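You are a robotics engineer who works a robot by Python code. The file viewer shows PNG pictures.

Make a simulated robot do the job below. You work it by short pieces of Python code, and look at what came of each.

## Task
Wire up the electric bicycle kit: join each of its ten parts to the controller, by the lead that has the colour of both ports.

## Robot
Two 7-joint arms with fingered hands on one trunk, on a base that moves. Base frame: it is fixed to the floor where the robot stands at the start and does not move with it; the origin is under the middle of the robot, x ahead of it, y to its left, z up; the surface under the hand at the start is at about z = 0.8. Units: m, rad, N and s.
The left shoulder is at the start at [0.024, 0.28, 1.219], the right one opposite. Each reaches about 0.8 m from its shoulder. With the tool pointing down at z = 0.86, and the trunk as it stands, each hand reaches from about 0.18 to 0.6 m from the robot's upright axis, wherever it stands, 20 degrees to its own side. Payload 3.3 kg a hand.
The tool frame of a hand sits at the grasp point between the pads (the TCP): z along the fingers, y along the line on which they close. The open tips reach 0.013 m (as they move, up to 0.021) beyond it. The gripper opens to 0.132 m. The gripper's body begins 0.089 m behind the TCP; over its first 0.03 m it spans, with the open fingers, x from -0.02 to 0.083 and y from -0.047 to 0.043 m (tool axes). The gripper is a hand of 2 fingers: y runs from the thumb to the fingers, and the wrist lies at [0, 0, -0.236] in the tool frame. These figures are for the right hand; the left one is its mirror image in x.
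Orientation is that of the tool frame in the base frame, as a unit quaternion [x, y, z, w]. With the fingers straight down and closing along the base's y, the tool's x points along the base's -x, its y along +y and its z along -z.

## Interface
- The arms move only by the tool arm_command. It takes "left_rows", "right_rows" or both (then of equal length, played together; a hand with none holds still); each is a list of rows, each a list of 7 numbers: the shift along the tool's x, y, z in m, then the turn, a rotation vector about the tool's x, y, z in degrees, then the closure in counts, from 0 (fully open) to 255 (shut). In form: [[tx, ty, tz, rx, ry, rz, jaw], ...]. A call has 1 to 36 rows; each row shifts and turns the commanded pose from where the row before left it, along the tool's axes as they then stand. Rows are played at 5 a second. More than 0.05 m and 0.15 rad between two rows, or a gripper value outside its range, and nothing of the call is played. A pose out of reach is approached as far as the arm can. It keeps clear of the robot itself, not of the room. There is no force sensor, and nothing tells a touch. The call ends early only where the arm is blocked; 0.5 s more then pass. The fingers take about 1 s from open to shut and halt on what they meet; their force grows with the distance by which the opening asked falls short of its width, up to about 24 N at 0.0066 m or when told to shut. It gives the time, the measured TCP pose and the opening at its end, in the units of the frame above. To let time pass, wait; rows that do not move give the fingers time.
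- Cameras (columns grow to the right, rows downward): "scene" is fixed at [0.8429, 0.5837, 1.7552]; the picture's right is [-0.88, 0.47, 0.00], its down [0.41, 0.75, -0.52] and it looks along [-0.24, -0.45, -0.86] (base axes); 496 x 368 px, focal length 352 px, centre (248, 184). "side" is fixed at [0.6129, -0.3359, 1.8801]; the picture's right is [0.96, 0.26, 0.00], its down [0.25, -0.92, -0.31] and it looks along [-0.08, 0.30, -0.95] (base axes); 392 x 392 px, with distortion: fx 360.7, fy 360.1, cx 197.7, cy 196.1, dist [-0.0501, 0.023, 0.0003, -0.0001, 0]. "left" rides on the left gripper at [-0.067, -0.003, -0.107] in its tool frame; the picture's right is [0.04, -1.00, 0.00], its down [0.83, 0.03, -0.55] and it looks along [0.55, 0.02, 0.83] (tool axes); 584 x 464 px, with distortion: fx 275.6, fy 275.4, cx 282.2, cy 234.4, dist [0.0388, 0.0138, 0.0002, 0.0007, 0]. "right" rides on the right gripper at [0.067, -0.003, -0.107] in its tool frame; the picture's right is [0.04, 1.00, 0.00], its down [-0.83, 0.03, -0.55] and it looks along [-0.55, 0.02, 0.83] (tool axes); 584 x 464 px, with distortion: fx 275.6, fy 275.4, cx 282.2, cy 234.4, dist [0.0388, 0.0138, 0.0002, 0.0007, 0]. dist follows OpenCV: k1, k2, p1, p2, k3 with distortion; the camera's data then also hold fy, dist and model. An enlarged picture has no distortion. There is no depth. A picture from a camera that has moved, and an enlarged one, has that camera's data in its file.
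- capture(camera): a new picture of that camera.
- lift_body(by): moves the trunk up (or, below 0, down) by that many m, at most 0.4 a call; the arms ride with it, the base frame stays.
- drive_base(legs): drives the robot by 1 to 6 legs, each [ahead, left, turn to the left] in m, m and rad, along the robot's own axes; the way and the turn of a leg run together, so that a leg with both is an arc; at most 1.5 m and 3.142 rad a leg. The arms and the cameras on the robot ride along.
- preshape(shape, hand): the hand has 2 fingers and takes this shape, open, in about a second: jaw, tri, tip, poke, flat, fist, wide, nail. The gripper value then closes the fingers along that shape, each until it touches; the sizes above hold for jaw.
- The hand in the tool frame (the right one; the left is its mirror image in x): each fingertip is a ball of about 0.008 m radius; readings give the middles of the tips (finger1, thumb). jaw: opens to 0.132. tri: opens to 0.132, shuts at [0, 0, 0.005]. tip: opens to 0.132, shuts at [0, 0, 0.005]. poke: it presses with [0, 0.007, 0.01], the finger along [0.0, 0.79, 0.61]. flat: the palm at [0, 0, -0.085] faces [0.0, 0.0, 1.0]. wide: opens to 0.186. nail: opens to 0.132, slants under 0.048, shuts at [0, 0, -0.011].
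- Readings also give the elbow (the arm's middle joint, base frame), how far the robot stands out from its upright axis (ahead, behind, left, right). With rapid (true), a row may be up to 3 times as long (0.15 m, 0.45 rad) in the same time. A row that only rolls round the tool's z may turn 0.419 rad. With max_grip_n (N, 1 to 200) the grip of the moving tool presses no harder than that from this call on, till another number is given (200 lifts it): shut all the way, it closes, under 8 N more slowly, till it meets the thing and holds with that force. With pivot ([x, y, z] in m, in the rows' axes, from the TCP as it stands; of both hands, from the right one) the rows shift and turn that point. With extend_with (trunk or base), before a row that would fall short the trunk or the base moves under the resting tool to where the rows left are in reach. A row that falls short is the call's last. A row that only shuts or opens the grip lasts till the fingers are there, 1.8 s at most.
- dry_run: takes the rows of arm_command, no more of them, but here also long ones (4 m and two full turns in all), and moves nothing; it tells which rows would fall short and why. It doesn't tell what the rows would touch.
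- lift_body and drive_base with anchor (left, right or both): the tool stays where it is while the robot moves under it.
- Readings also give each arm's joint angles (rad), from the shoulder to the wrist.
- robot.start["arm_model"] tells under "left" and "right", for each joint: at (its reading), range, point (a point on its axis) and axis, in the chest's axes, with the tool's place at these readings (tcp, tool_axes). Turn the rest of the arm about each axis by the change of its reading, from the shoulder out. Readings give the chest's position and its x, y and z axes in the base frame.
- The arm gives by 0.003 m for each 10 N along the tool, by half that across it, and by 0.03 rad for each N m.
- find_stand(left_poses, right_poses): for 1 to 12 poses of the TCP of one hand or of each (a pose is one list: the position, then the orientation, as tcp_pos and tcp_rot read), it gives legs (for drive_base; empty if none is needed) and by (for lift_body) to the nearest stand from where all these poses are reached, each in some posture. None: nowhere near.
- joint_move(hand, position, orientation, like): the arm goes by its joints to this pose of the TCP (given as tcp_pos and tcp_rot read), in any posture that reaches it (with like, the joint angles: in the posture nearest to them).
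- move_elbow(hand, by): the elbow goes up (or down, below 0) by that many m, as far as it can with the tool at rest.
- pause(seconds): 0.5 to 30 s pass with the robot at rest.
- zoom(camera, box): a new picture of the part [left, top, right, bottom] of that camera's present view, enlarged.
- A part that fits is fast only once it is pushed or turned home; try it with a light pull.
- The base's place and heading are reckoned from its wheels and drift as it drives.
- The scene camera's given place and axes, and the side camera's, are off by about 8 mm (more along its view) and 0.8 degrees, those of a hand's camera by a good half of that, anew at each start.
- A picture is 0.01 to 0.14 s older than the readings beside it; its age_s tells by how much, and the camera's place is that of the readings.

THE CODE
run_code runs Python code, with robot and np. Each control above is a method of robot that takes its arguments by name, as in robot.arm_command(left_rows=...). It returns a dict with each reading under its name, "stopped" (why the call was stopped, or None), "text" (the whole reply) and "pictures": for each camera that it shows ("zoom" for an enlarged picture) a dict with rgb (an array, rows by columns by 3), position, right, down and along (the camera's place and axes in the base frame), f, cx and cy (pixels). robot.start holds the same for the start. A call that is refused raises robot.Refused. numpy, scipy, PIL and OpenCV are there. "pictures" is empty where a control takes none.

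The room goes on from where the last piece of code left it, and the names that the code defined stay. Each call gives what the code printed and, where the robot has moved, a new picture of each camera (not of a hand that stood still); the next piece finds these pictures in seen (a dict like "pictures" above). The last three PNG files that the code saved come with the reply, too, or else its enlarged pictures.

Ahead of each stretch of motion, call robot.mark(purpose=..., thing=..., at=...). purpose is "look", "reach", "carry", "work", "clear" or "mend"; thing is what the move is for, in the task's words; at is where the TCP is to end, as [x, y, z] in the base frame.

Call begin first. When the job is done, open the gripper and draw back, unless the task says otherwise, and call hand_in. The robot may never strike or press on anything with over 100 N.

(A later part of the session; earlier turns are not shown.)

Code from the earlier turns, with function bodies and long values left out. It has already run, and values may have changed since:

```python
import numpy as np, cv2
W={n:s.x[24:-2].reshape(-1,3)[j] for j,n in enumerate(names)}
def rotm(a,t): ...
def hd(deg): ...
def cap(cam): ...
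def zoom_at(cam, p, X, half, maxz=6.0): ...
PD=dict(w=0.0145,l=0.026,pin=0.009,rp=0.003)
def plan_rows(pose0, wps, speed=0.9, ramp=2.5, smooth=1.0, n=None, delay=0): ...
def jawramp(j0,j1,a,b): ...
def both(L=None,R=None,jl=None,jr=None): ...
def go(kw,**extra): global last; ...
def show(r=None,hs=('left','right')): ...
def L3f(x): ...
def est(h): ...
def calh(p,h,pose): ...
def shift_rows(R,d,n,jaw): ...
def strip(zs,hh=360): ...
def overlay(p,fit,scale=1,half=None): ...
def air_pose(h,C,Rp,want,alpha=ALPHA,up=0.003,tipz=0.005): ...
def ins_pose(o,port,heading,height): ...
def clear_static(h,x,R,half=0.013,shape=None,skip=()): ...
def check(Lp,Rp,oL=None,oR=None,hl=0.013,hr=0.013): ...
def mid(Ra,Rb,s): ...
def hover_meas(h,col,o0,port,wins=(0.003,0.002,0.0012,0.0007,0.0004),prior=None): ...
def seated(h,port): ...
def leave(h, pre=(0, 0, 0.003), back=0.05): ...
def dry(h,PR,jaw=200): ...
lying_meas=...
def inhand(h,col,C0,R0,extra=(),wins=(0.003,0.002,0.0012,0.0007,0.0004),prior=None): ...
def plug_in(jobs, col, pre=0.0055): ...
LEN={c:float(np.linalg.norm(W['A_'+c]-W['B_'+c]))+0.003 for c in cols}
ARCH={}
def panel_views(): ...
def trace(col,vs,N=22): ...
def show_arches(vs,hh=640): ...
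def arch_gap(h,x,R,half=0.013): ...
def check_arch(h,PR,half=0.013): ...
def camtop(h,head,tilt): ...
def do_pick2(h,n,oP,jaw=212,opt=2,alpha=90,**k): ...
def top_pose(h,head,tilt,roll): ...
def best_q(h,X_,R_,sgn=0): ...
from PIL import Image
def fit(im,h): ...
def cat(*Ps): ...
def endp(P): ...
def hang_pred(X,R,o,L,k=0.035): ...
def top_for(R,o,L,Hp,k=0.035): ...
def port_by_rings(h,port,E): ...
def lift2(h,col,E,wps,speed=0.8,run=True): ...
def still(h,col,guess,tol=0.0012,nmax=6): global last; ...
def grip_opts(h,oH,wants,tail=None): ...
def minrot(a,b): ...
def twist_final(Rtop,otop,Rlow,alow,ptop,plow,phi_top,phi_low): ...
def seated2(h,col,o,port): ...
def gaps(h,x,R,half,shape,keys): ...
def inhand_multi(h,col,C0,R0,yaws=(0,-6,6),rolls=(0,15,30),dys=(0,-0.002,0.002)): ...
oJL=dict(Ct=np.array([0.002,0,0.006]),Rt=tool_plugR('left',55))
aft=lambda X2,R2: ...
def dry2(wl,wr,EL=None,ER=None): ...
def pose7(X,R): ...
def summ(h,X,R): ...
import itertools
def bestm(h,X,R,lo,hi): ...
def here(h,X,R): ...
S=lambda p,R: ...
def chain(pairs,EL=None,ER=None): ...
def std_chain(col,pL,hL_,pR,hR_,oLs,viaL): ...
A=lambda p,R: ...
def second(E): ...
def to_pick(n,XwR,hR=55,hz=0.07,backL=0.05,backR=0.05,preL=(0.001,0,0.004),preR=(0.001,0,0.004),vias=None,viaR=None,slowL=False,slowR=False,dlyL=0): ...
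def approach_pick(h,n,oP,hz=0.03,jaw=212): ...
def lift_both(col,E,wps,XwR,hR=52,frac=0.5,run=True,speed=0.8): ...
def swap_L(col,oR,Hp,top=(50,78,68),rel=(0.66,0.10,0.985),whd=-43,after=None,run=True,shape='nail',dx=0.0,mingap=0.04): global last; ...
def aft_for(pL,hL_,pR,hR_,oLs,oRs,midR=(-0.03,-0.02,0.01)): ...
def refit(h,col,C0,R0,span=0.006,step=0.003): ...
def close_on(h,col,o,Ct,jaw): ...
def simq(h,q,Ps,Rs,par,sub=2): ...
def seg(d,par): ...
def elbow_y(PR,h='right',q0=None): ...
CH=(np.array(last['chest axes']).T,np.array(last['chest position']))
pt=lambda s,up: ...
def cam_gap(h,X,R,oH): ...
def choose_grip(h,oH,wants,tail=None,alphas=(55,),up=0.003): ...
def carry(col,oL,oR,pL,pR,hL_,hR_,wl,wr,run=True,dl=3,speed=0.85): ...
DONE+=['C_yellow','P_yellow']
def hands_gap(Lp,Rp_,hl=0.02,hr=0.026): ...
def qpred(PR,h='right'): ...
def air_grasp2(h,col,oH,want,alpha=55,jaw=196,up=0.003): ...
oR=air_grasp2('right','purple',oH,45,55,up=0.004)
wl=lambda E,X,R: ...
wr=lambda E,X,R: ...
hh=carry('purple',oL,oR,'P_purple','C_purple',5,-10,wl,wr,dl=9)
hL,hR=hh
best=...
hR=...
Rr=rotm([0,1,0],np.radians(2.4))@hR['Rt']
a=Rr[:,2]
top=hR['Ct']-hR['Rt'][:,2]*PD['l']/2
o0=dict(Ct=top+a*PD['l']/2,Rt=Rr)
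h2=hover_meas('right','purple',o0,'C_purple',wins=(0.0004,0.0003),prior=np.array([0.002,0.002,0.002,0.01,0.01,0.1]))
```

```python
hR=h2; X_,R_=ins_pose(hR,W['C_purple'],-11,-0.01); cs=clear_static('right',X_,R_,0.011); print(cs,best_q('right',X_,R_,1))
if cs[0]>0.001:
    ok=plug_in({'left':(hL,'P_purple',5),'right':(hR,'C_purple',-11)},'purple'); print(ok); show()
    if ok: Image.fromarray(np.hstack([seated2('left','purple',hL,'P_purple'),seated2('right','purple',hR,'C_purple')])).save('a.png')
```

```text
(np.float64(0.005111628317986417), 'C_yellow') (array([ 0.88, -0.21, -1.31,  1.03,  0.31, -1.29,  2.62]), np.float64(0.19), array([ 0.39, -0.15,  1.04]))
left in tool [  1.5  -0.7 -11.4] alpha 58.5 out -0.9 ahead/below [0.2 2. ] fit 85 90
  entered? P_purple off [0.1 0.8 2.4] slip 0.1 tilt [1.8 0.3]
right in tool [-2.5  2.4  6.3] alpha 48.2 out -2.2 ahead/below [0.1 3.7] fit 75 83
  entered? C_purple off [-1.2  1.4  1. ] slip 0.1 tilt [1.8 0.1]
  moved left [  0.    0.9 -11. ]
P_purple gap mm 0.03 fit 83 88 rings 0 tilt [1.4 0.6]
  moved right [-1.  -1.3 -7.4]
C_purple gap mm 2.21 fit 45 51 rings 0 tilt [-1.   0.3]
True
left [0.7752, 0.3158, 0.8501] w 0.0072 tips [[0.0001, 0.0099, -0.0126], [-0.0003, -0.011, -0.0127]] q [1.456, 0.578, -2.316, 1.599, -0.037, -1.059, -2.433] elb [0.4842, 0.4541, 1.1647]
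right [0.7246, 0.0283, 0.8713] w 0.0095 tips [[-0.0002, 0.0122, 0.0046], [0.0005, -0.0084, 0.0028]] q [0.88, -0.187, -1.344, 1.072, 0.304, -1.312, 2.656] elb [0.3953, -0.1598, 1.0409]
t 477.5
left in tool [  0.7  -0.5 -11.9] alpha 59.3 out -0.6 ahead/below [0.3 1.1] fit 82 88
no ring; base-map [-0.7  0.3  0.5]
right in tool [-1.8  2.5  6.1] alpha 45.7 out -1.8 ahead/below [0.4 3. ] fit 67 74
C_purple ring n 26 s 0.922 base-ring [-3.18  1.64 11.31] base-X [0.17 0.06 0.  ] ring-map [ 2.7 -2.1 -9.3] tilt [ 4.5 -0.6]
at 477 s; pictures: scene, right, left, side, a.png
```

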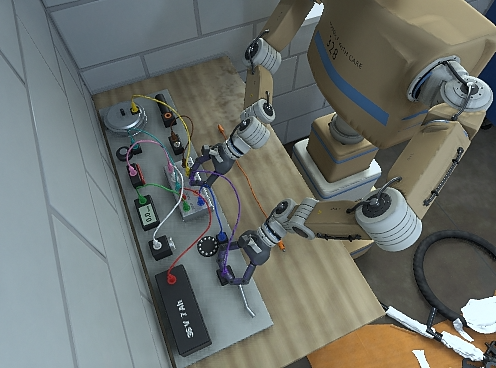

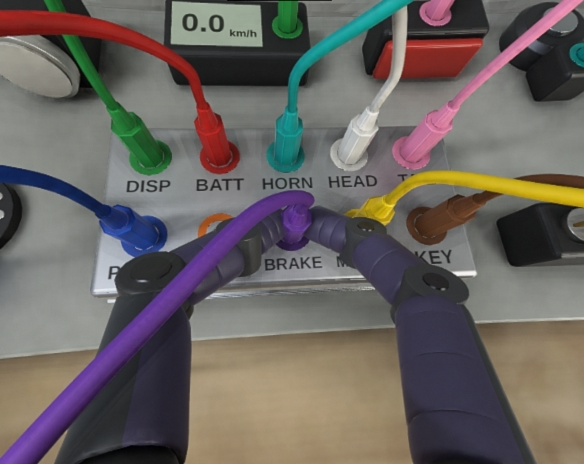

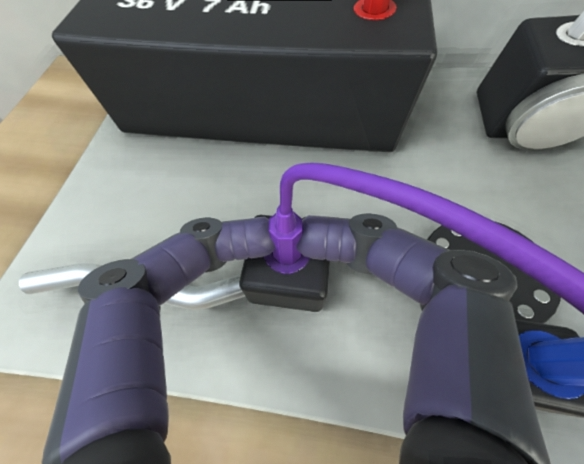

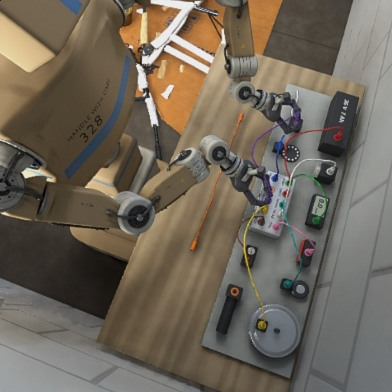

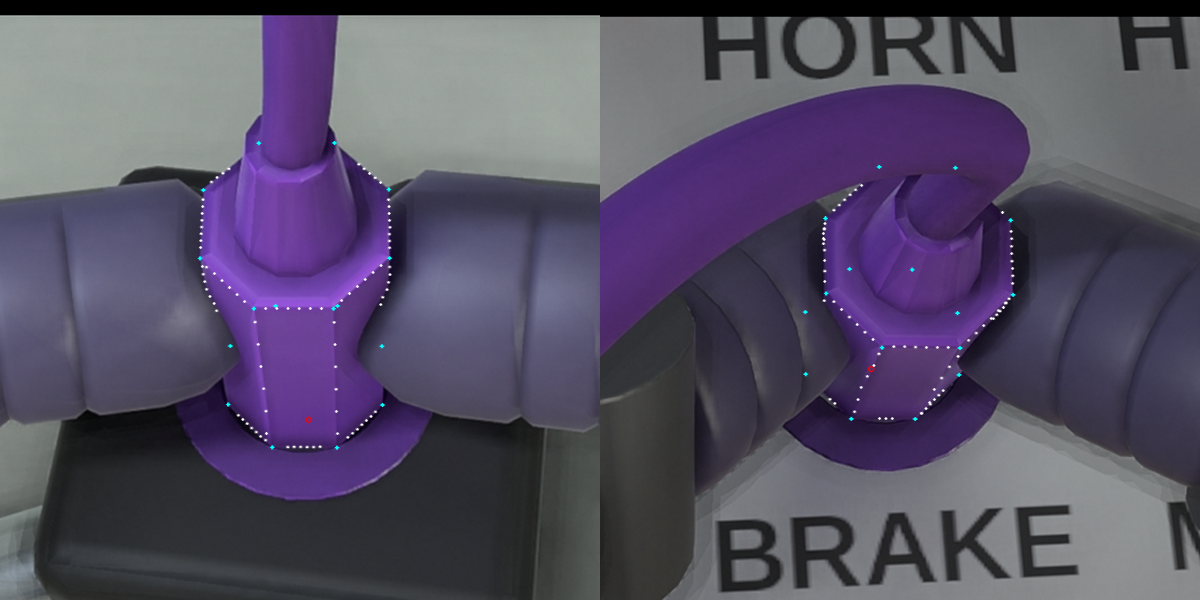

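```python
vs=panel_views(); trace('purple',vs)
Image.fromarray(show_arches(vs)).save('b.png')
ER=est('right'); p=calh(cap('right'),'right',ER)
z=zoom_at('right',p,W['C_purple']+[0,0.01,0.005],0.06)
EL=est('left'); p2=calh(cap('left'),'left',EL)
z2=zoom_at('left',p2,W['P_purple']+[0,0.0,0.005],0.06)
Image.fromarray(strip([z['rgb'],z2['rgb']],640)).save('a.png')
print(PD)
```

```text
purple cost 25 apex [0.677 0.076 0.942] quarter [0.677 0.076 0.942] mid [0.653 0.18  0.911] 3q [0.714 0.256 0.919]
{'w': 0.01236, 'l': 0.0259, 'pin': 0.01, 'rp': 0.0025}
at 477 s; pictures: b.png, a.png
```

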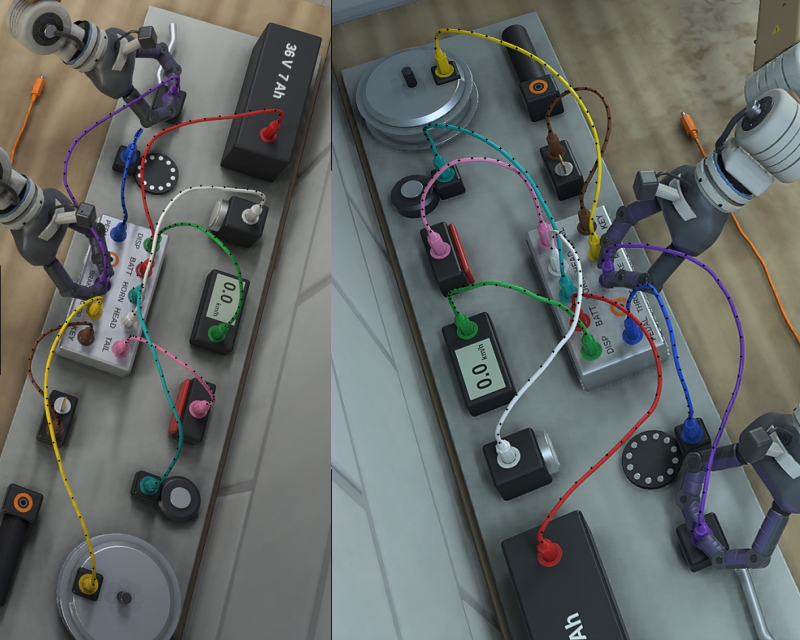

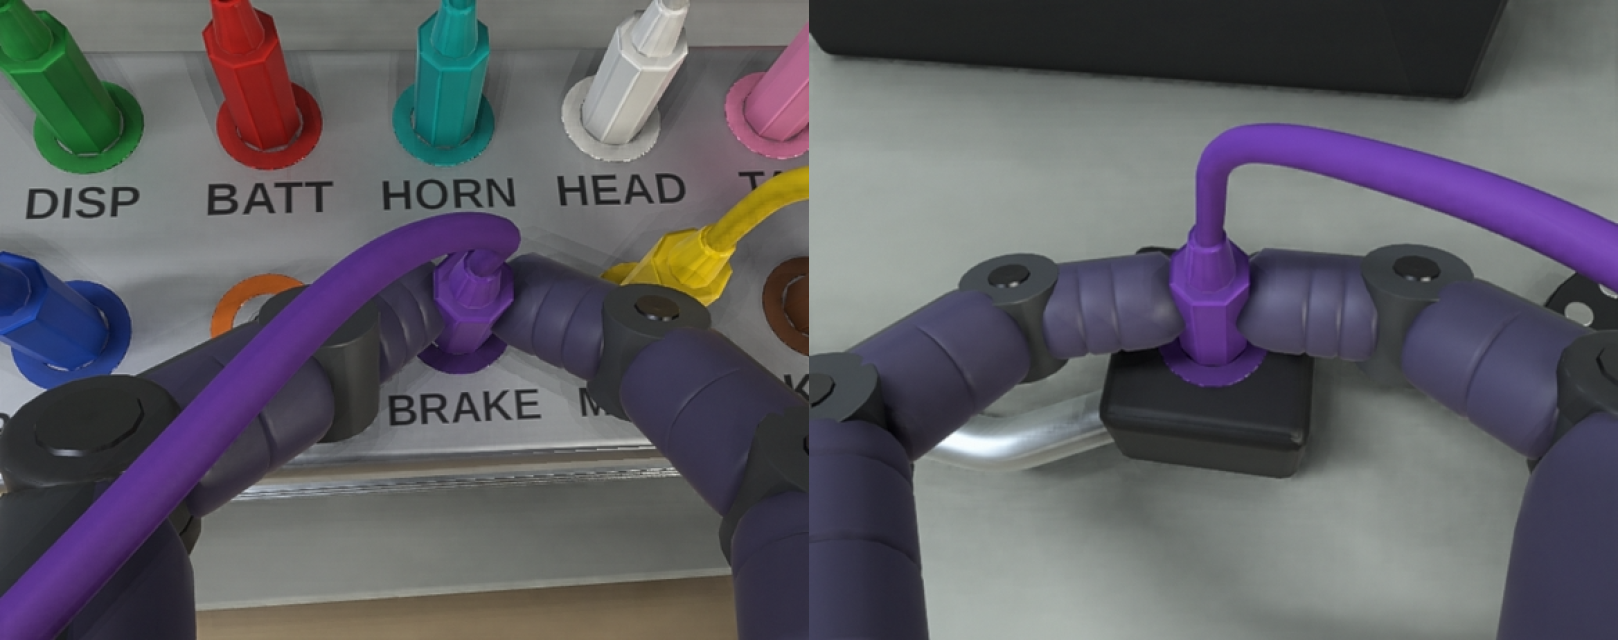

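```python
ER=est('right'); p=calh(cap('right'),'right',ER)
z=calh(zoom_at('right',p,W['C_purple']+[0,0.0,0.008],0.018),'right',ER)
im=np.clip((z['rgb']/255.)**0.6*255,0,255).astype(np.uint8)
z2=calh(zoom_at('right',p,W['C_teal']+[0,0.0,0.008],0.018),'right',ER)
Image.fromarray(strip([im,z2['rgb']],700)).save('a.png')
print(z['position'], W['C_purple'], W['C_teal'], W['C_orange'], W['C_yellow'], W['C_blue'])
```

```text
[0.689 0.044 0.987] [0.729 0.025 0.852] [0.773 0.022 0.852] [0.732 0.061 0.852] [ 0.726 -0.01   0.852] [0.735 0.097 0.852]
at 477 s; pictures: a.png
```

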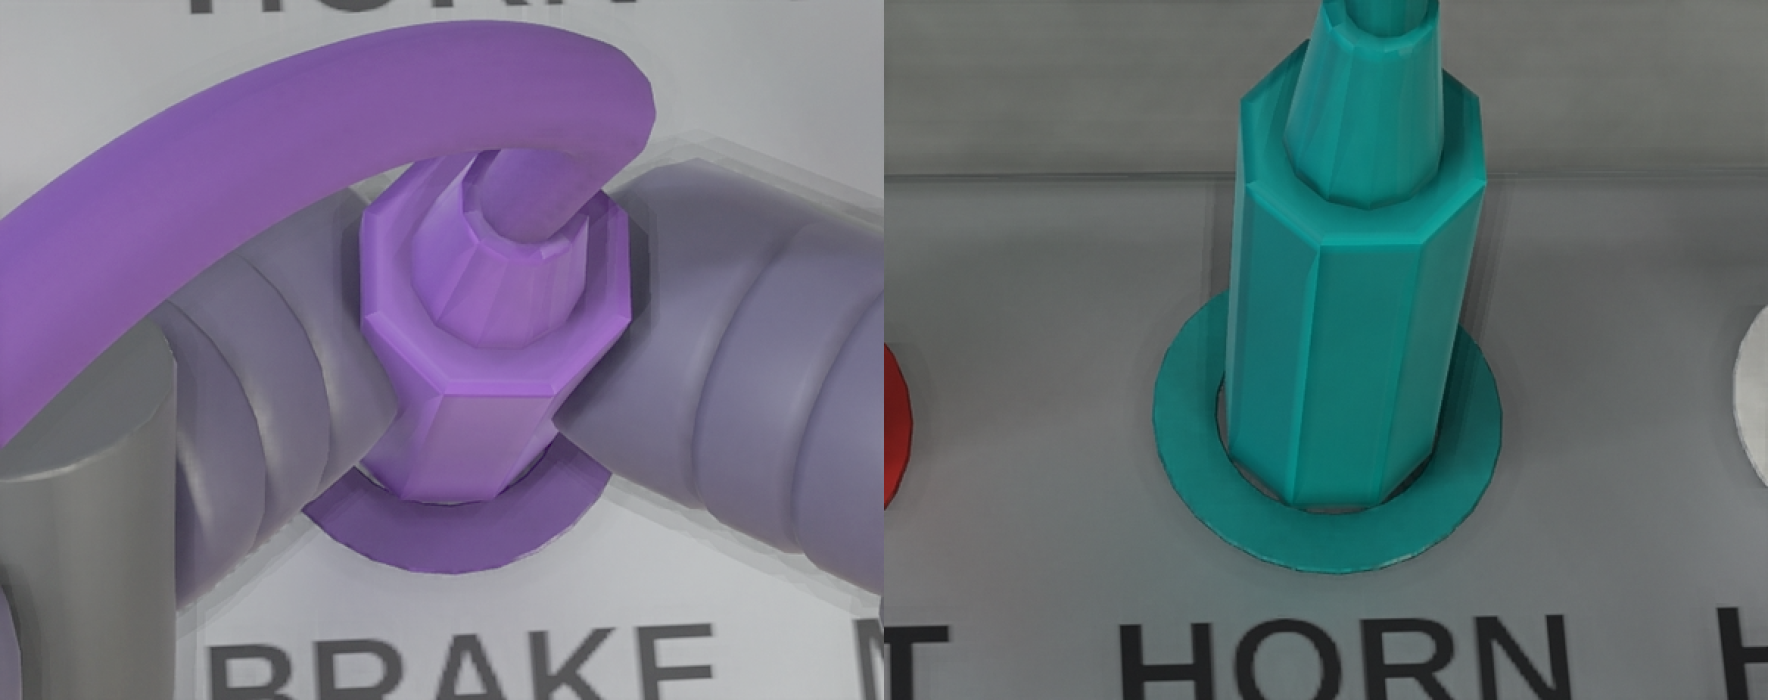

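```python
DONE+=['P_purple','C_purple']
ER=est('right'); EL=est('left')
print('now',arch_gap('right',*ER),arch_gap('left',*EL))
print(np.round(ARCH['purple'],3))
pl=to_pick('A_orange',(0.55,-0.04,0.925),hR=30,hz=0.04,viaR=[((0.62,0.03,0.905),camtop('right',0,56))],slowR=True,preR=(0.0006,-0.002,0.004))
Lp,Rp_,Xh=pl
print([ (round(a*1000),b) for a,b in [arch_gap('right',x,R) for x,R in zip(*Rp_)]])
print([ (round(a*1000),b) for a,b in [arch_gap('left',x,R) for x,R in zip(*Lp)]])
elbow_y(Rp_); qpred(Rp_)
```

```text
now (np.float64(0.0031267987301534326), 'purple') (np.float64(0.015746642049553568), 'purple')
[[0.729 0.025 0.888]
 [0.724 0.029 0.907]
 [0.717 0.037 0.923]
 [0.705 0.049 0.934]
 [0.692 0.062 0.94 ]
 [0.677 0.076 0.942]
 [0.664 0.09  0.94 ]
 [0.653 0.107 0.935]
 [0.647 0.124 0.929]
 [0.645 0.143 0.922]
 [0.647 0.162 0.916]
 [0.653 0.18  0.911]
 [0.662 0.198 0.908]
 [0.673 0.214 0.908]
 [0.686 0.229 0.91 ]
 [0.7   0.242 0.914]
 [0.714 0.256 0.919]
 [0.728 0.27  0.921]
 [0.741 0.285 0.92 ]
 [0.753 0.299 0.911]
 [0.762 0.309 0.897]
 [0.766 0.314 0.878]]
0 18 ok
rows 18 hands gap 112 4 L (3, 'P_purple', 0) R (0, 'C_yellow', 0) span 
left arch gap 6 purple 5 end 72
right arch gap 2 purple 0 end 100
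[(2, 'purple'), (2, 'purple'), (4, 'purple'), (5, 'purple'), (11, 'purple'), (38, 'purple'), (68, 'purple'), (89, 'brown'), (90, 'brown'), (94, 'brown'), (98, 'brown'), (100, 'brown')]
[(12, 'purple'), (11, 'purple'), (13, 'purple'), (8, 'purple'), (6, 'purple'), (6, 'purple'), (8, 'purple'), (12, 'purple'), (15, 'purple'), (18, 'purple'), (21, 'purple'), (26, 'purple'), (32, 'purple'), (38, 'purple'), (46, 'purple'), (54, 'purple'), (63, 'purple'), (70, 'purple'), (72, 'purple')]
elbow y [-0.161 -0.17  -0.215 -0.29  -0.369 -0.377] min -0.378
   j7 max 2.81 end q [ 0.52  0.59 -0.98  2.31 -0.53 -1.13  2.81]
   j7 max 2.8 end q [ 0.5   0.58 -0.95  2.31 -0.55 -1.13  2.8 ]
at 477 s; pictures: scene, side
```

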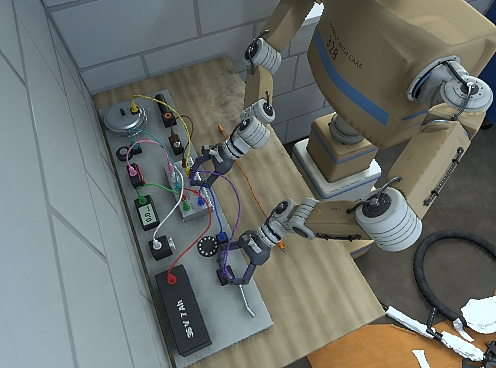

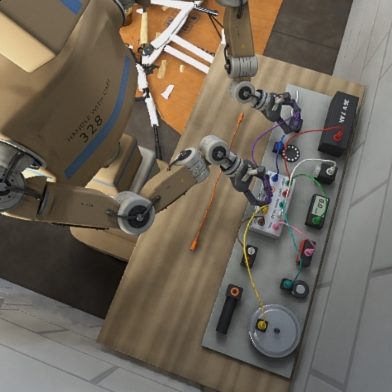

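```python
print(robot.start['arm_model']['right']['joints'][6] if 'joints' in robot.start['arm_model']['right'] else robot.start['arm_model']['right'])
ER=est('right'); (ER_,wr_)=leave('right'); ER_=(ER_[0]+[0.0006,-0.002,0.004],ER_[1])
d=wr_[0]-ER_[0]; d[2]=0; d/=np.linalg.norm(d)
for Xw,hw,tl in [((0.57,0.01,0.925),20,55),((0.57,0.0,0.925),35,55),((0.56,0.02,0.925),35,55),((0.58,0.0,0.925),25,55),((0.58,0.0,0.925),25,62),((0.58,0.0,0.925),25,48)]:
    P=plan_rows(ER_,[(ER_[0]+0.02*d+[0,0,0.004],ER_[1],0.3),(ER_[0]+0.05*d+[0,0,0.014],ER_[1],0.7),((0.62,0.035,0.905),camtop('right',3,55)),(np.array(Xw),camtop('right',hw,tl))],speed=0.85)
    print(Xw,hw,tl); elbow_y(P); qpred(P)
print([ (round(a*1000),b) for a,b in [arch_gap('right',x,R) for x,R in zip(*P)]])
print([ (round(a*1000),b) for a,b in [clear_static('right',x,R,0.017,skip=('C_purple',)) for x,R in zip(*P)]])
```

```text
{'at': [2.17381, 0.17523, -1.88688, 1.62892, -1.33361, 0.55798, 1.4289], 'range': [[-1.15192, 2.96706], [-0.40143, 2.56563], [-2.56563, 2.56563], [0.03491, 2.51327], [-1.46608, 1.46608], [-2.00713, 2.00713], [-3.00197, 3.00197]], 'point': [[0.0155, -0.2147, 0.0008], [0.0155, -0.2807, 0.0008], [0.0862, -0.296, 0.0498], [0.2599, -0.3051, 0.1597], [0.3359, -0.1214, 0.1371], [0.3746, -0.1267, 0.078], [0.376, -0.1268, 0.0231]], 'axis': [[0.0, -1.0, -0.0004], [0.5701, 0.0004, -0.8216], [0.809, -0.1745, 0.5613], [-0.4974, 0.3057, 0.8119], [0.8258, -0.1198, 0.551], [0.1415, 0.9899, 0.0032], [0.0259, -0.0004, -0.9997]], 'slides': [False, False, False, False, False, False, False], 'tcp': [0.3807, -0.1268, -0.1582], 'tool_axes': [[-0.9997, 0.0001, -0.0259], [0.0001, 1.0, -0.0004], [0.0259, -0.0004, -0.9997]]}
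(0.57, 0.01, 0.925) 20 55
elbow y [-0.161 -0.168 -0.206 -0.268 -0.316] min -0.322
   j7 max 2.72 end q [ 0.95  0.38 -1.69  2.15  0.38 -1.4   2.6 ]
   j7 max 2.64 end q [ 0.9   0.21 -1.84  2.09  1.41 -1.4   1.69]
(0.57, 0.0, 0.925) 35 55
elbow y [-0.161 -0.169 -0.209 -0.27  -0.319 -0.311] min -0.319
   j7 max 2.71 end q [ 0.37  0.31 -0.67  2.16 -0.8  -1.09  2.63]
   j7 max 2.68 end q [ 0.41  0.35 -0.73  2.16 -0.77 -1.08  2.68]
(0.56, 0.02, 0.925) 35 55
elbow y [-0.161 -0.169 -0.209 -0.266 -0.313 -0.298] min -0.313
   j7 max 2.71 end q [ 0.36  0.28 -0.77  2.17 -0.63 -1.15  2.53]
   j7 max 2.64 end q [ 0.39  0.3  -0.8   2.17 -0.63 -1.15  2.56]
(0.58, 0.0, 0.925) 25 55
elbow y [-0.161 -0.17  -0.217 -0.286 -0.324] min -0.324
   j7 max 2.71 end q [ 0.53  0.39 -1.12  2.15 -0.01 -1.26  2.37]
   j7 max 2.64 end q [ 0.42  0.32 -1.05  2.15  0.17 -1.26  2.08]
(0.58, 0.0, 0.925) 25 62
elbow y [-0.16  -0.168 -0.205 -0.264 -0.313 -0.339] min -0.339
   j7 max 2.76 end q [ 1.35  0.33 -2.28  2.13  0.78 -1.22  2.75]
   j7 max 2.64 end q [ 0.75  0.45 -1.62  2.13  0.72 -1.11  2.11]
(0.58, 0.0, 0.925) 25 48
elbow y [-0.16  -0.168 -0.205 -0.263 -0.277 -0.233] min -0.285
   j7 max 2.7 end q [ 0.26  0.08 -0.76  2.13  0.05 -1.44  1.82]
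   j7 max 2.64 end q [ 0.4   0.04 -1.08  2.08  1.18 -1.45  1.  ]
[(2, 'purple'), (2, 'purple'), (3, 'purple'), (5, 'purple'), (12, 'purple'), (26, 'purple'), (52, 'purple'), (68, 'purple'), (82, 'purple'), (88, 'brown'), (88, 'brown'), (88, 'brown')]
[(1, 'C_yellow'), (2, 'C_yellow'), (7, 'C_yellow'), (18, 'ctrl'), (28, 'ctrl'), (51, 'ctrl'), (72, 'ctrl'), (89, 'ctrl'), (101, 'ctrl'), (109, 'table'), (113, 'table'), (114, 'table')]
at 477 s; pictures: none, as the robot has not moved
```

```python
Rp_=plan_rows(ER_,[(ER_[0]+0.02*d+[0,0,0.004],ER_[1],0.3),(ER_[0]+0.05*d+[0,0,0.014],ER_[1],0.7),((0.62,0.035,0.905),camtop('right',3,55)),(np.array((0.56,0.005,0.925)),camtop('right',35,55))],speed=0.85)
check(Lp,Rp_,hl=0.018,hr=0.017); ey=elbow_y(Rp_)
kw=both(Lp,Rp_,210,jawramp(219,185,5,9))
t=robot.dry_run(**kw)['text']; print(t[:100])
if 'every row is in reach' in t and ey>-0.39:
    rel=dict(left_rows=shift_rows(Lp[1][0],(0.001,0,0.004),1,255)+[[0]*6+[210.0]]*2,
             right_rows=shift_rows(ER[1],(0.001,0,0.004),1,255)+shift_rows(ER[1],(-0.0004,-0.002,0),1,219)+[[0]*6+[219.0]])
    robot.mark(purpose='clear',thing='purple lead',at=L3f(Lp[0][4])); r=go(rel)
    print(r['right_width'],r['left_width'])
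    robot.mark(purpose='reach',thing='orange lead',at=L3f(Xh)); r=go(kw); show(); print(r['stands out'],r['stopped'])
    if not r['stopped']:
        oP=lying_meas('left','A_orange'); Image.fromarray(oP['im']).save('a.png')
```

```text
rows 18 hands gap 110 4 L (3, 'P_purple', 0) R (1, 'C_yellow', 0) span 
elbow y [-0.161 -0.169 -0.209 -0.269 -0.321 -0.31 ] min -0.321
every row is in reach
left fingertips at the last pose, as now bent (base frame): [[0.573, 0.304, 0.
0.0166 0.0206
left [0.5826, 0.3028, 0.8375] w 0.024 tips [[-0.0004, 0.0201, -0.0109], [0.0006, -0.0191, -0.0121]] q [1.569, 0.63, -1.868, 1.681, -1.271, -0.044, -0.524] elb [0.4801, 0.465, 1.2087]
right [0.5586, 0.005, 0.9193] w 0.0348 tips [[-0.0002, 0.0266, 0.0058], [0.0002, -0.0261, 0.0054]] q [0.372, 0.37, -0.789, 2.199, -0.639, -1.11, 2.595] elb [0.2737, -0.3185, 0.9691]
t 483.9
[0.462, 0.304, 0.501, 0.436] None
A_orange vs map [-1.67 -0.59  1.52] yaw -0.0 84 91
at 484 s; pictures: scene, right, left, side, a.png
```

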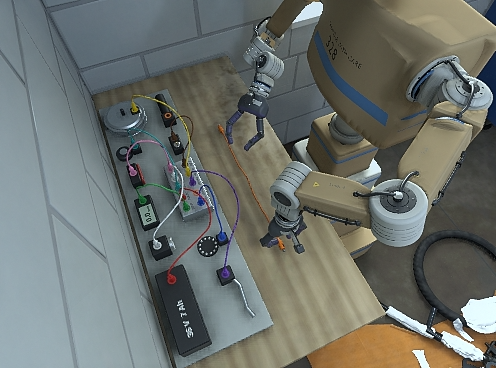

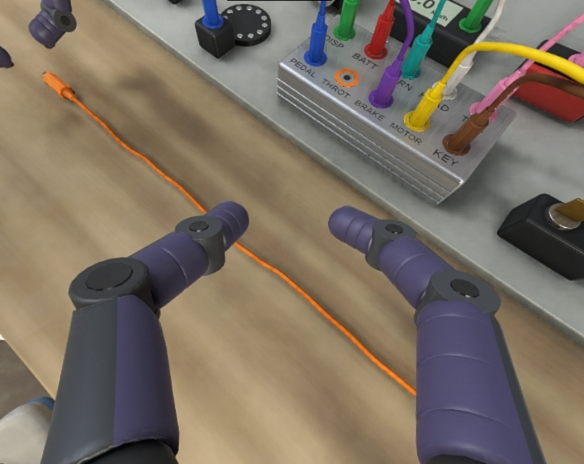

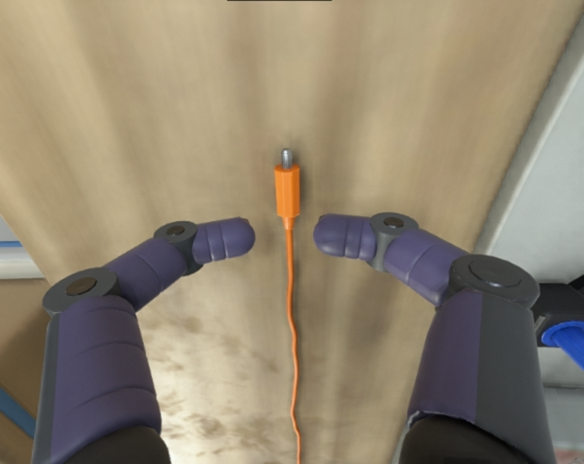

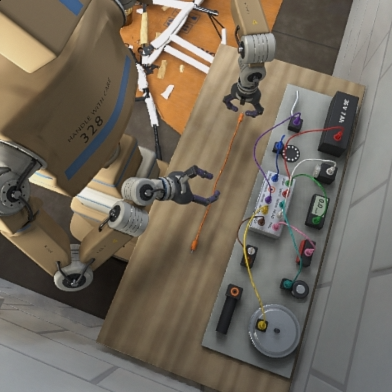

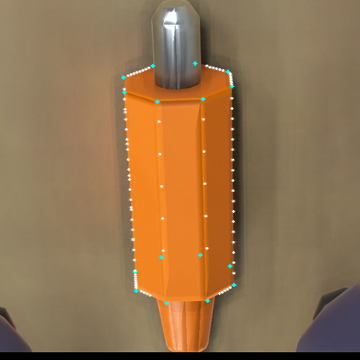

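```python
im1=seated('right','C_purple')
vs=panel_views(); trace('purple',vs); print(np.round(ARCH['purple'],3))
oL,Xp,Rg=do_pick2('left','A_orange',oP,jaw=210,opt=2,up=-0.0006)
Image.fromarray(strip([im1,oL['im']],500)).save('a.png')
```

```text
C_purple gap mm -0.47 fit 96 101 rings 1 tilt [1.3 1. ]
purple cost 19 apex [0.681 0.075 0.946] quarter [0.681 0.075 0.946] mid [0.656 0.181 0.918] 3q [0.717 0.258 0.922]
[[0.729 0.025 0.888]
 [0.725 0.028 0.907]
 [0.719 0.036 0.924]
 [0.708 0.048 0.936]
 [0.695 0.061 0.943]
 [0.681 0.075 0.946]
 [0.668 0.09  0.945]
 [0.658 0.107 0.941]
 [0.652 0.125 0.935]
 [0.65  0.144 0.929]
 [0.651 0.162 0.923]
 [0.656 0.181 0.918]
 [0.665 0.199 0.915]
 [0.676 0.215 0.914]
 [0.689 0.23  0.915]
 [0.703 0.244 0.918]
 [0.717 0.258 0.922]
 [0.73  0.272 0.924]
 [0.743 0.287 0.922]
 [0.755 0.301 0.913]
 [0.763 0.31  0.897]
 [0.766 0.314 0.878]]
pinch: width 0.0098 [[0.0006, 0.0106, -0.0124], [0.0003, -0.0134, -0.0114]] off [1.4 0.7 0.5]
left in tool [-2.6 -0.2 -6.5] alpha -90.6 out -0.1 ahead/below [5.4 3. ] fit 59 61
at 486 s; pictures: scene, left, side, a.png
```

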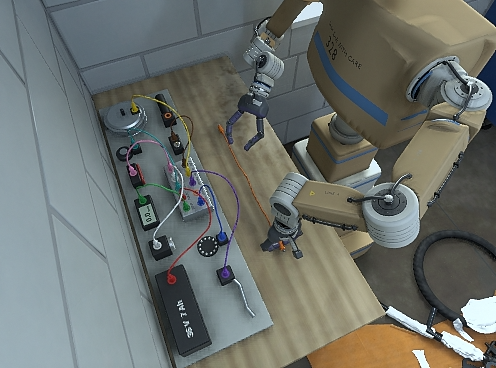

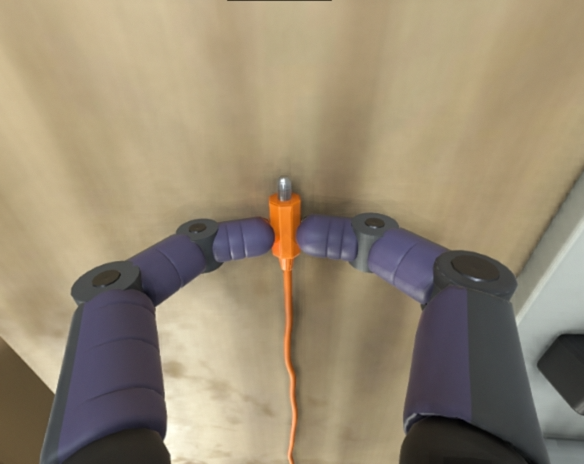

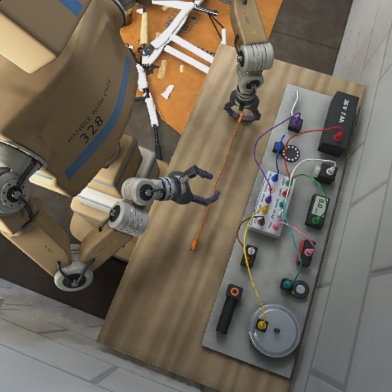

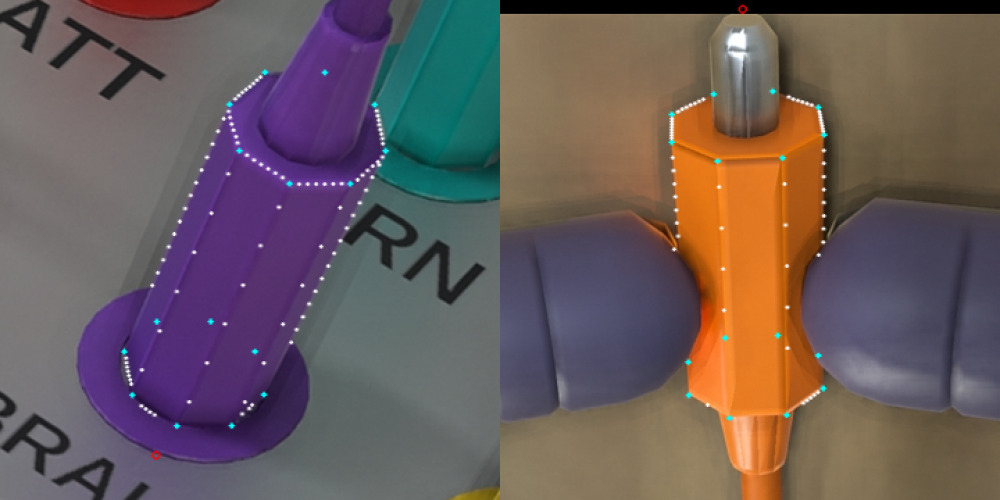

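```python
Xtop=np.array([0.56,0.125,1.335])
wps=[(np.array([0.58,0.28,0.95]),camtop('left',62,10)),(np.array([0.57,0.22,1.11]),camtop('left',28,26)),(np.array([0.56,0.16,1.215]),camtop('left',0,38),0.8),(Xtop-[0,0,0.035],camtop('left',-17,46),0.33),(Xtop,camtop('left',-20,48),0.4)]
ER=est('right'); Pt=plan_rows(ER,[(np.array([0.49,0.05,0.91]),camtop('right',52,55))],speed=0.5); elbow_y(Pt); qpred(Pt)
r=lift_both('orange',oL['E'],wps,(0.49,0.05,0.91),frac=0.72)
if r:
    show(); print(r['stopped'])
    oL=inhand('left','orange',oL['Ct'],oL['Rt']); Image.fromarray(overlay(oL['z'],oL,1.2)).save('a.png')
```

```text
elbow y [-0.316 -0.319 -0.322 -0.322] min -0.322
   j7 max 2.64 end q [ 0.37  0.39 -0.85  2.25 -0.83 -0.94  2.63]
   j7 max 2.63 end q [ 0.35  0.37 -0.82  2.25 -0.85 -0.95  2.62]
rows 33 hands gap 192 16 L (3, 'table', 0) R (99, 'table', 33) span 
left [0.556, 0.1242, 1.3339] w 0.0061 tips [[-0.0006, 0.0109, -0.0111], [-0.0005, -0.0118, -0.0109]] q [2.899, 0.34, -1.731, 1.902, -1.216, 0.428, -1.676] elb [0.305, 0.4024, 1.4935]
right [0.4919, 0.049, 0.9091] w 0.0348 tips [[-0.0002, 0.0266, 0.0058], [0.0002, -0.0261, 0.0054]] q [0.365, 0.387, -0.841, 2.244, -0.829, -0.939, 2.623] elb [0.267, -0.3187, 0.9672]
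t 493.8
None
left in tool [-2.5 -0.4 -3. ] alpha -98.5 out -0.1 ahead/below [8.2 0.7] fit 51 52
at 494 s; pictures: scene, right, left, side, a.png
```

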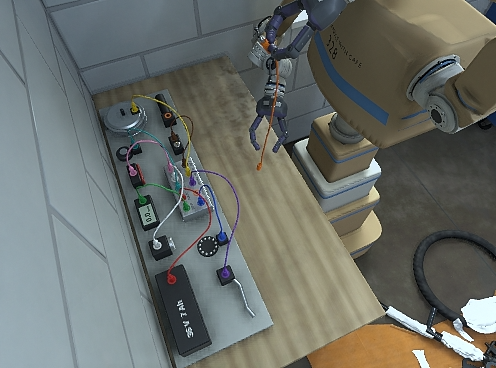

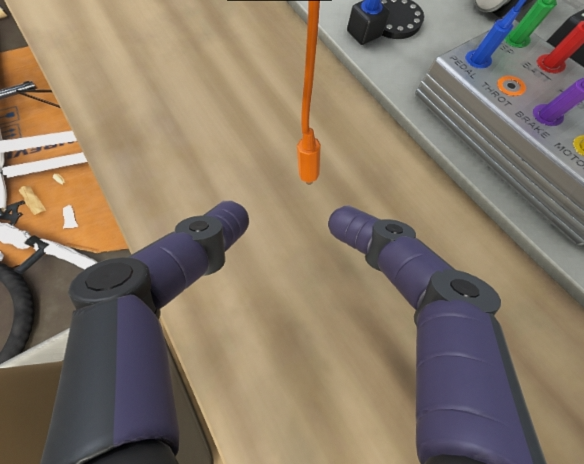

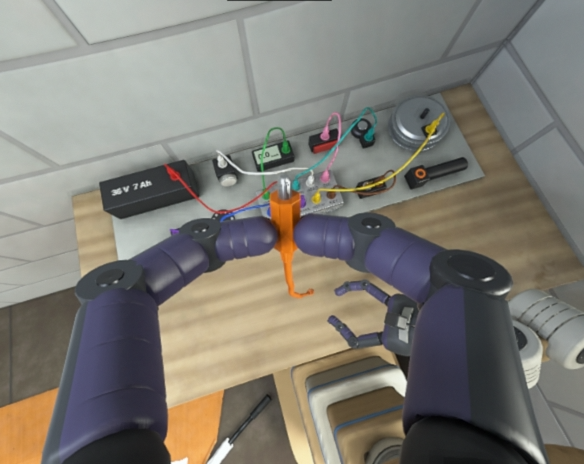

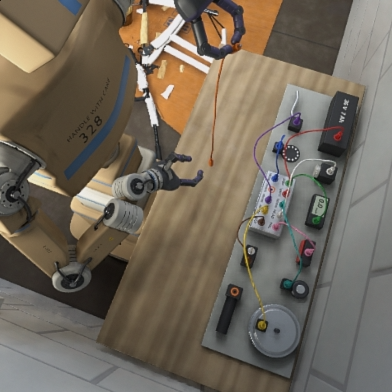

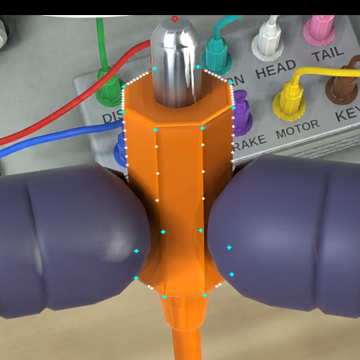

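```python
oH=still('right','orange',np.array([0.545,0.115,0.875]))
if oH is not None:
    print(np.round(oH['C'],4),np.round(oH['R'][:,2],3))
    cg=choose_grip('right',oH,(55,70,30)); print(cg)
    if cg:
        oR=air_grasp2('right','orange',oH,cg[0],55)
        if oR is not None:
            Image.fromarray(oR['im']).save('a.png'); print(oR['closed']); show()
```

```text
hanging orange score 0.76 [0.529 0.122 0.88 ] vs guess [-16.   7.   5.] tilt [ 1.9 -2.8] flat 27 123 126 sd [ 0.1  0.2  0.4  3.4  4.  11.3]
hanging orange score 0.83 [0.529 0.121 0.88 ] vs guess [-0. -0.  0.] tilt [ 2.2 -2.3] flat 26 122 126 sd [0.1 0.1 0.4 3.1 4.3 9.6]
[0.529 0.121 0.88 ] [ 0.038 -0.04  -0.998]
  option 71 55 ok camera gap 35 static 74
(55, 55)
right in tool [-1.7 -2.6 11.1] alpha 54.6 out -0.5 ahead/below [4.5 5. ] fit 116 116
nudge [ 0.7 -2.6  4.3] width 0.0098 [[0.0, 0.0106, 0.0051], [-0.0001, -0.0108, 0.0041]]
right in tool [-2.2  0.2  4.9] alpha 54.4 out -1.3 ahead/below [-1.   1.9] fit 90 92
True
left [0.5564, 0.1247, 1.333] w 0.0061 tips [[-0.0006, 0.0109, -0.0111], [-0.0005, -0.0118, -0.0109]] q [2.901, 0.344, -1.73, 1.908, -1.218, 0.428, -1.674] elb [0.305, 0.4024, 1.4935]
right [0.5269, 0.1232, 0.8843] w 0.0098 tips [[0.0, 0.0106, 0.0051], [-0.0001, -0.0108, 0.0041]] q [0.585, 0.194, -0.908, 1.789, -0.904, -0.618, 2.374] elb [0.3343, -0.2705, 0.9885]
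t 502.1
at 502 s; pictures: scene, right, side, a.png
```

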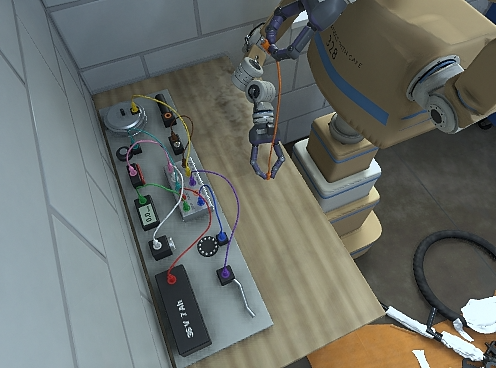

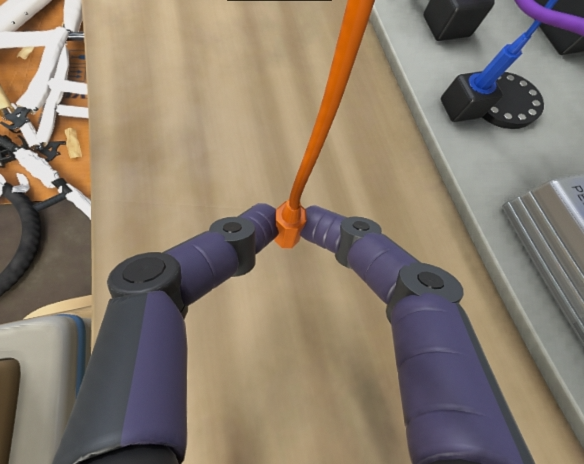

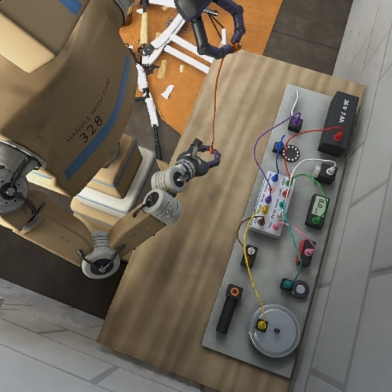

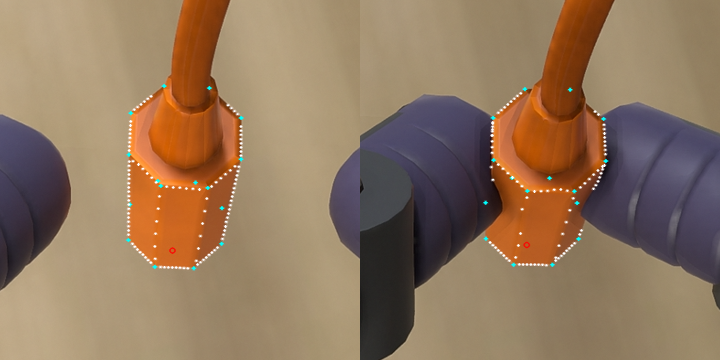

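```python
af=aft_for('C_orange',-2,'P_orange',-15,oJL,oR)
swap_L('orange',oR,Hp=(0.595,0.015,0.878),top=(45,88,65),rel=(0.66,0.115,0.985),dx=-0.06,shape='jaw',after=af,run=False)
EL=est('left'); ER=est('right'); Hp=np.array((0.595,0.015,0.878)); Rt2=top_pose('right',45,88,65); X2,th=top_for(Rt2,oR,LEN['orange'],Hp); D=np.array([-0.06,0,0])
Pt=plan_rows(ER,[(np.array([0.645,0.03,0.95])+D,mid(ER[1],Rt2,0.15)),(X2*[1,1,0]+[-0.01,-0.01,min(1.09,X2[2]-0.08)],mid(ER[1],Rt2,0.6)),(X2,Rt2)],speed=0.8)
elbow_y(Pt); qpred(Pt); check_arch('right',Pt)
print(arch_gap('left',np.array((0.60,0.115,0.985)),camtop('left',-15,30),0.07))
```

```text
[0.669, 0.0034, 1.2732] [0.551, 0.056, 0.9039] every row is in reach
left 
rows 15 hands gap 97 10 L (165, 'C_blue', 15) R (73, 'table', 0) span [0.42 0.38 0.31 0.22 0.16 0.17 0.24 0.32]
after ok
elbow y [-0.274 -0.306 -0.338 -0.35  -0.356 -0.354 -0.347 -0.344] min -0.356
   j7 max 2.42 end q [ 1.17  0.4  -0.57  1.99 -0.9  -0.55  1.96]
   j7 max 2.41 end q [ 1.15  0.36 -0.51  1.99 -0.95 -0.56  1.94]
right arch gap 80 purple 5 end 275
(np.float64(0.07411996371862942), 'purple')
at 502 s; pictures: scene, side
```

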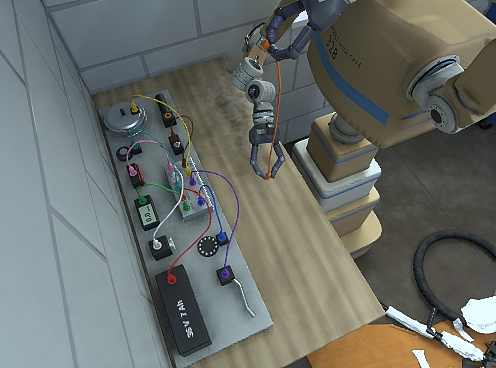

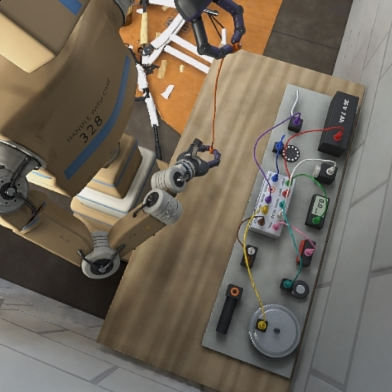

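```python
r=swap_L('orange',oR,Hp=(0.595,0.015,0.878),top=(45,88,65),rel=(0.66,0.115,0.985),dx=-0.06,shape='jaw',after=af)
if r:
    show(); last=robot.pause(seconds=4)
    oH=still('left','orange',np.array([0.595,0.015,0.878]))
    if oH is not None:
        print(np.round(oH['C'],4),np.round(oH['R'][:,2],3))
        Image.fromarray(overlay(oH['z'],oH,1.2) if 'z' in oH else oH['im']).save('a.png')
```

```text
[0.669, 0.0034, 1.2732] [0.551, 0.056, 0.9039] every row is in reach
left 
rows 15 hands gap 97 10 L (165, 'C_blue', 15) R (73, 'table', 0) span [0.42 0.38 0.31 0.22 0.16 0.17 0.24 0.32]
after ok
left [0.5997, 0.1134, 0.9857] w 0.006 tips [[-0.0006, 0.0109, -0.0111], [-0.0005, -0.0118, -0.0109]] q [2.152, 0.098, -2.068, 2.075, -1.03, -0.225, -1.388] elb [0.4763, 0.3187, 1.3628]
right [0.6681, 0.0045, 1.2725] w 0.0097 tips [[0.0, 0.0106, 0.0051], [-0.0001, -0.0108, 0.0041]] q [1.168, 0.398, -0.565, 2.018, -0.902, -0.557, 1.967] elb [0.4184, -0.3407, 1.1305]
t 506.1
left [0.5526, 0.057, 0.9046] w 0.0352 tips [[0.0003, 0.0262, 0.0046], [-0.0002, -0.0266, 0.0044]] q [1.66, 0.213, -2.527, 2.224, 0.37, -1.148, -2.89] elb [0.5131, 0.3561, 1.2188]
right [0.6683, 0.0048, 1.2722] w 0.0097 tips [[0.0, 0.0106, 0.0051], [-0.0001, -0.0108, 0.0041]] q [1.173, 0.4, -0.567, 2.016, -0.913, -0.557, 1.974] elb [0.4212, -0.3459, 1.13]
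t 509.7
hanging orange score 0.75 [0.602 0.01  0.869] vs guess [ 7. -5. -9.] tilt [-17.6 -14.1] flat 16 122 125 sd [0.2 0.3 0.4 4.8 5.8 9.7]
hanging orange score 0.76 [0.602 0.01  0.869] vs guess [ 0. -0. -0.] tilt [-17.9 -14. ] flat 15 123 126 sd [0.2 0.3 0.3 4.2 4.6 9.4]
[0.602 0.01  0.869] [-0.313 -0.244 -0.918]
at 514 s; pictures: scene, right, left, side, a.png
```

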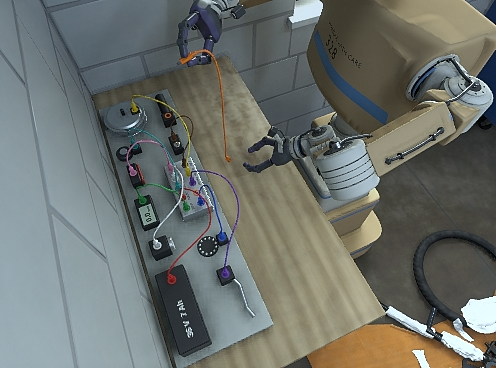

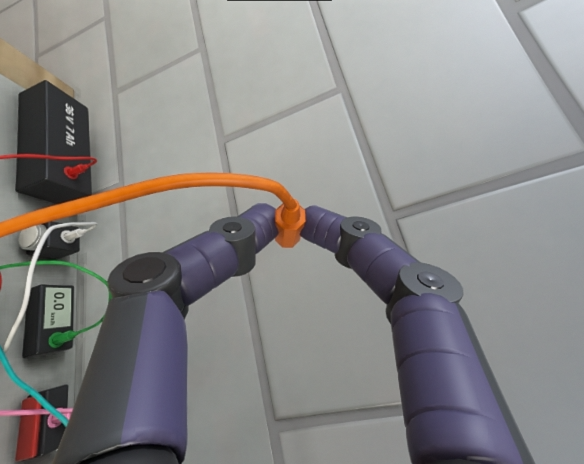

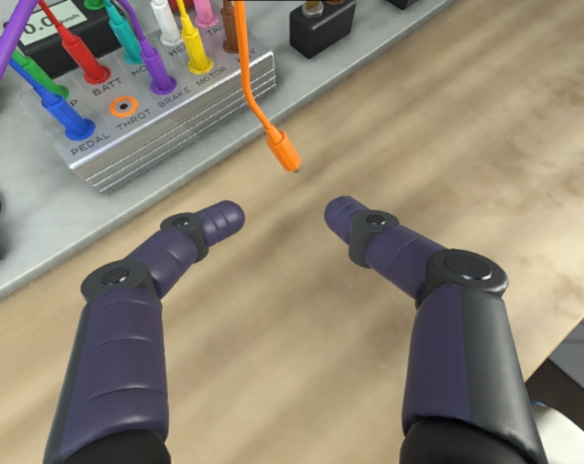

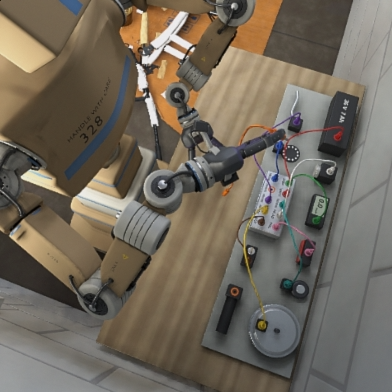

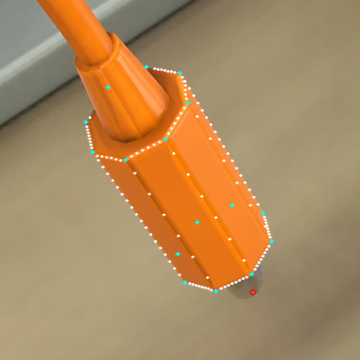

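```python
XiL,RiL=ins_pose(oJL,W['C_orange'],-2,0.02)
for want in(-90,-70,-45,-20,0):
    Xa,Ra,da=air_pose('left',oH['C'],oH['R'],want,55,0.004,0.005)
    P=plan_rows(oH['E'],[(Xa-0.028*da+[0,0,0.006],Ra,0.7),(Xa,Ra,0.35)],ramp=2)
    P2=cat(P,plan_rows(endp(P),[(XiL-0.085*hd(-2)+[0,0,0.01],mid(Ra,RiL,0.8)),(XiL-0.04*hd(-2),RiL),(XiL,RiL)]))
    Ps=(P2[0]-CH[1])@CH[0]; Rs=np.array([CH[0].T@R for R in P2[1]])
    print(want,'da',np.round(da,2),round(np.degrees(np.arctan2(da[1],da[0]))),'z',np.round(Ra[:,2],2),'y',np.round(Ra[:,1],2),dry('left',P),dry('left',P2),'cam',round(cam_gap('left',Xa,Ra,oH)*1000),'static',clear_static('left',Xa,Ra,0.024),'arch',arch_gap('left',Xa,Ra,0.024),len(P[0]))
    qpred(P,'left')
print(oJL['Ct'],oJL['Rt'])
```

```text
-90 da [ 0.26 -0.95  0.16] -75 z [ 0.03 -0.92 -0.39] y [ 0.91  0.19 -0.36] ok ok cam 50 static (np.float64(0.04927577796537823), 'ctrl') arch (np.float64(0.004433183858654001), 'purple') 13
   j7 max -2.83 end q [ 1.45  0.32 -2.49  1.36  0.56  0.31 -2.83]
   j7 max -2.9 end q [ 1.41  0.37 -2.37  1.38  0.45  0.33 -2.91]
-70 da [ 0.26 -0.95  0.16] -75 z [ 0.03 -0.92 -0.39] y [ 0.91  0.19 -0.36] ok ok cam 50 static (np.float64(0.04927577796537823), 'ctrl') arch (np.float64(0.004433183858654001), 'purple') 13
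   j7 max -2.83 end q [ 1.45  0.32 -2.49  1.36  0.56  0.31 -2.83]
   j7 max -2.9 end q [ 1.41  0.37 -2.37  1.38  0.45  0.33 -2.91]
-45 da [ 0.83 -0.54 -0.14] -33 z [ 0.5  -0.58 -0.64] y [ 0.46  0.81 -0.37] ok ok cam 32 static (np.float64(0.05539749599296829), 'table') arch (np.float64(0.06794628888377051), 'purple') 10
   j7 max -2.11 end q [ 1.67  0.16 -2.38  1.89 -0.04 -0.74 -2.11]
   j7 max -2.14 end q [ 1.64  0.19 -2.33  1.89 -0.07 -0.74 -2.16]
-20 da [ 0.83 -0.54 -0.14] -33 z [ 0.5  -0.58 -0.64] y [ 0.46  0.81 -0.37] ok ok cam 32 static (np.float64(0.05539749599296829), 'table') arch (np.float64(0.06794628888377051), 'purple') 10
   j7 max -2.11 end q [ 1.67  0.16 -2.38  1.89 -0.04 -0.74 -2.11]
   j7 max -2.14 end q [ 1.64  0.19 -2.33  1.89 -0.07 -0.74 -2.16]
0 da [ 0.91  0.19 -0.36] 12 z [ 0.57  0.01 -0.82] y [-0.26  0.95 -0.16] left hand would fall short: row 10 (row 10: the arm would meet the robot's body left hand would fall short: row 10 (row 10: the arm would meet the robot's body cam 8 static (np.float64(0.06037710322177304), 'table') arch (np.float64(0.07779378048998527), 'brown') 17
   j7 max -0.84 end q [ 1.52 -0.34 -1.85  1.32 -1.45 -0.59 -1.02]
   j7 max -0.85 end q [ 1.55 -0.34 -1.88  1.33 -1.43 -0.56 -1.01]
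[0.002 0.    0.006] [[ 0.     0.574  0.819]
 [-1.     0.     0.   ]
 [ 0.    -0.819  0.574]]
at 514 s; pictures: scene, side
```

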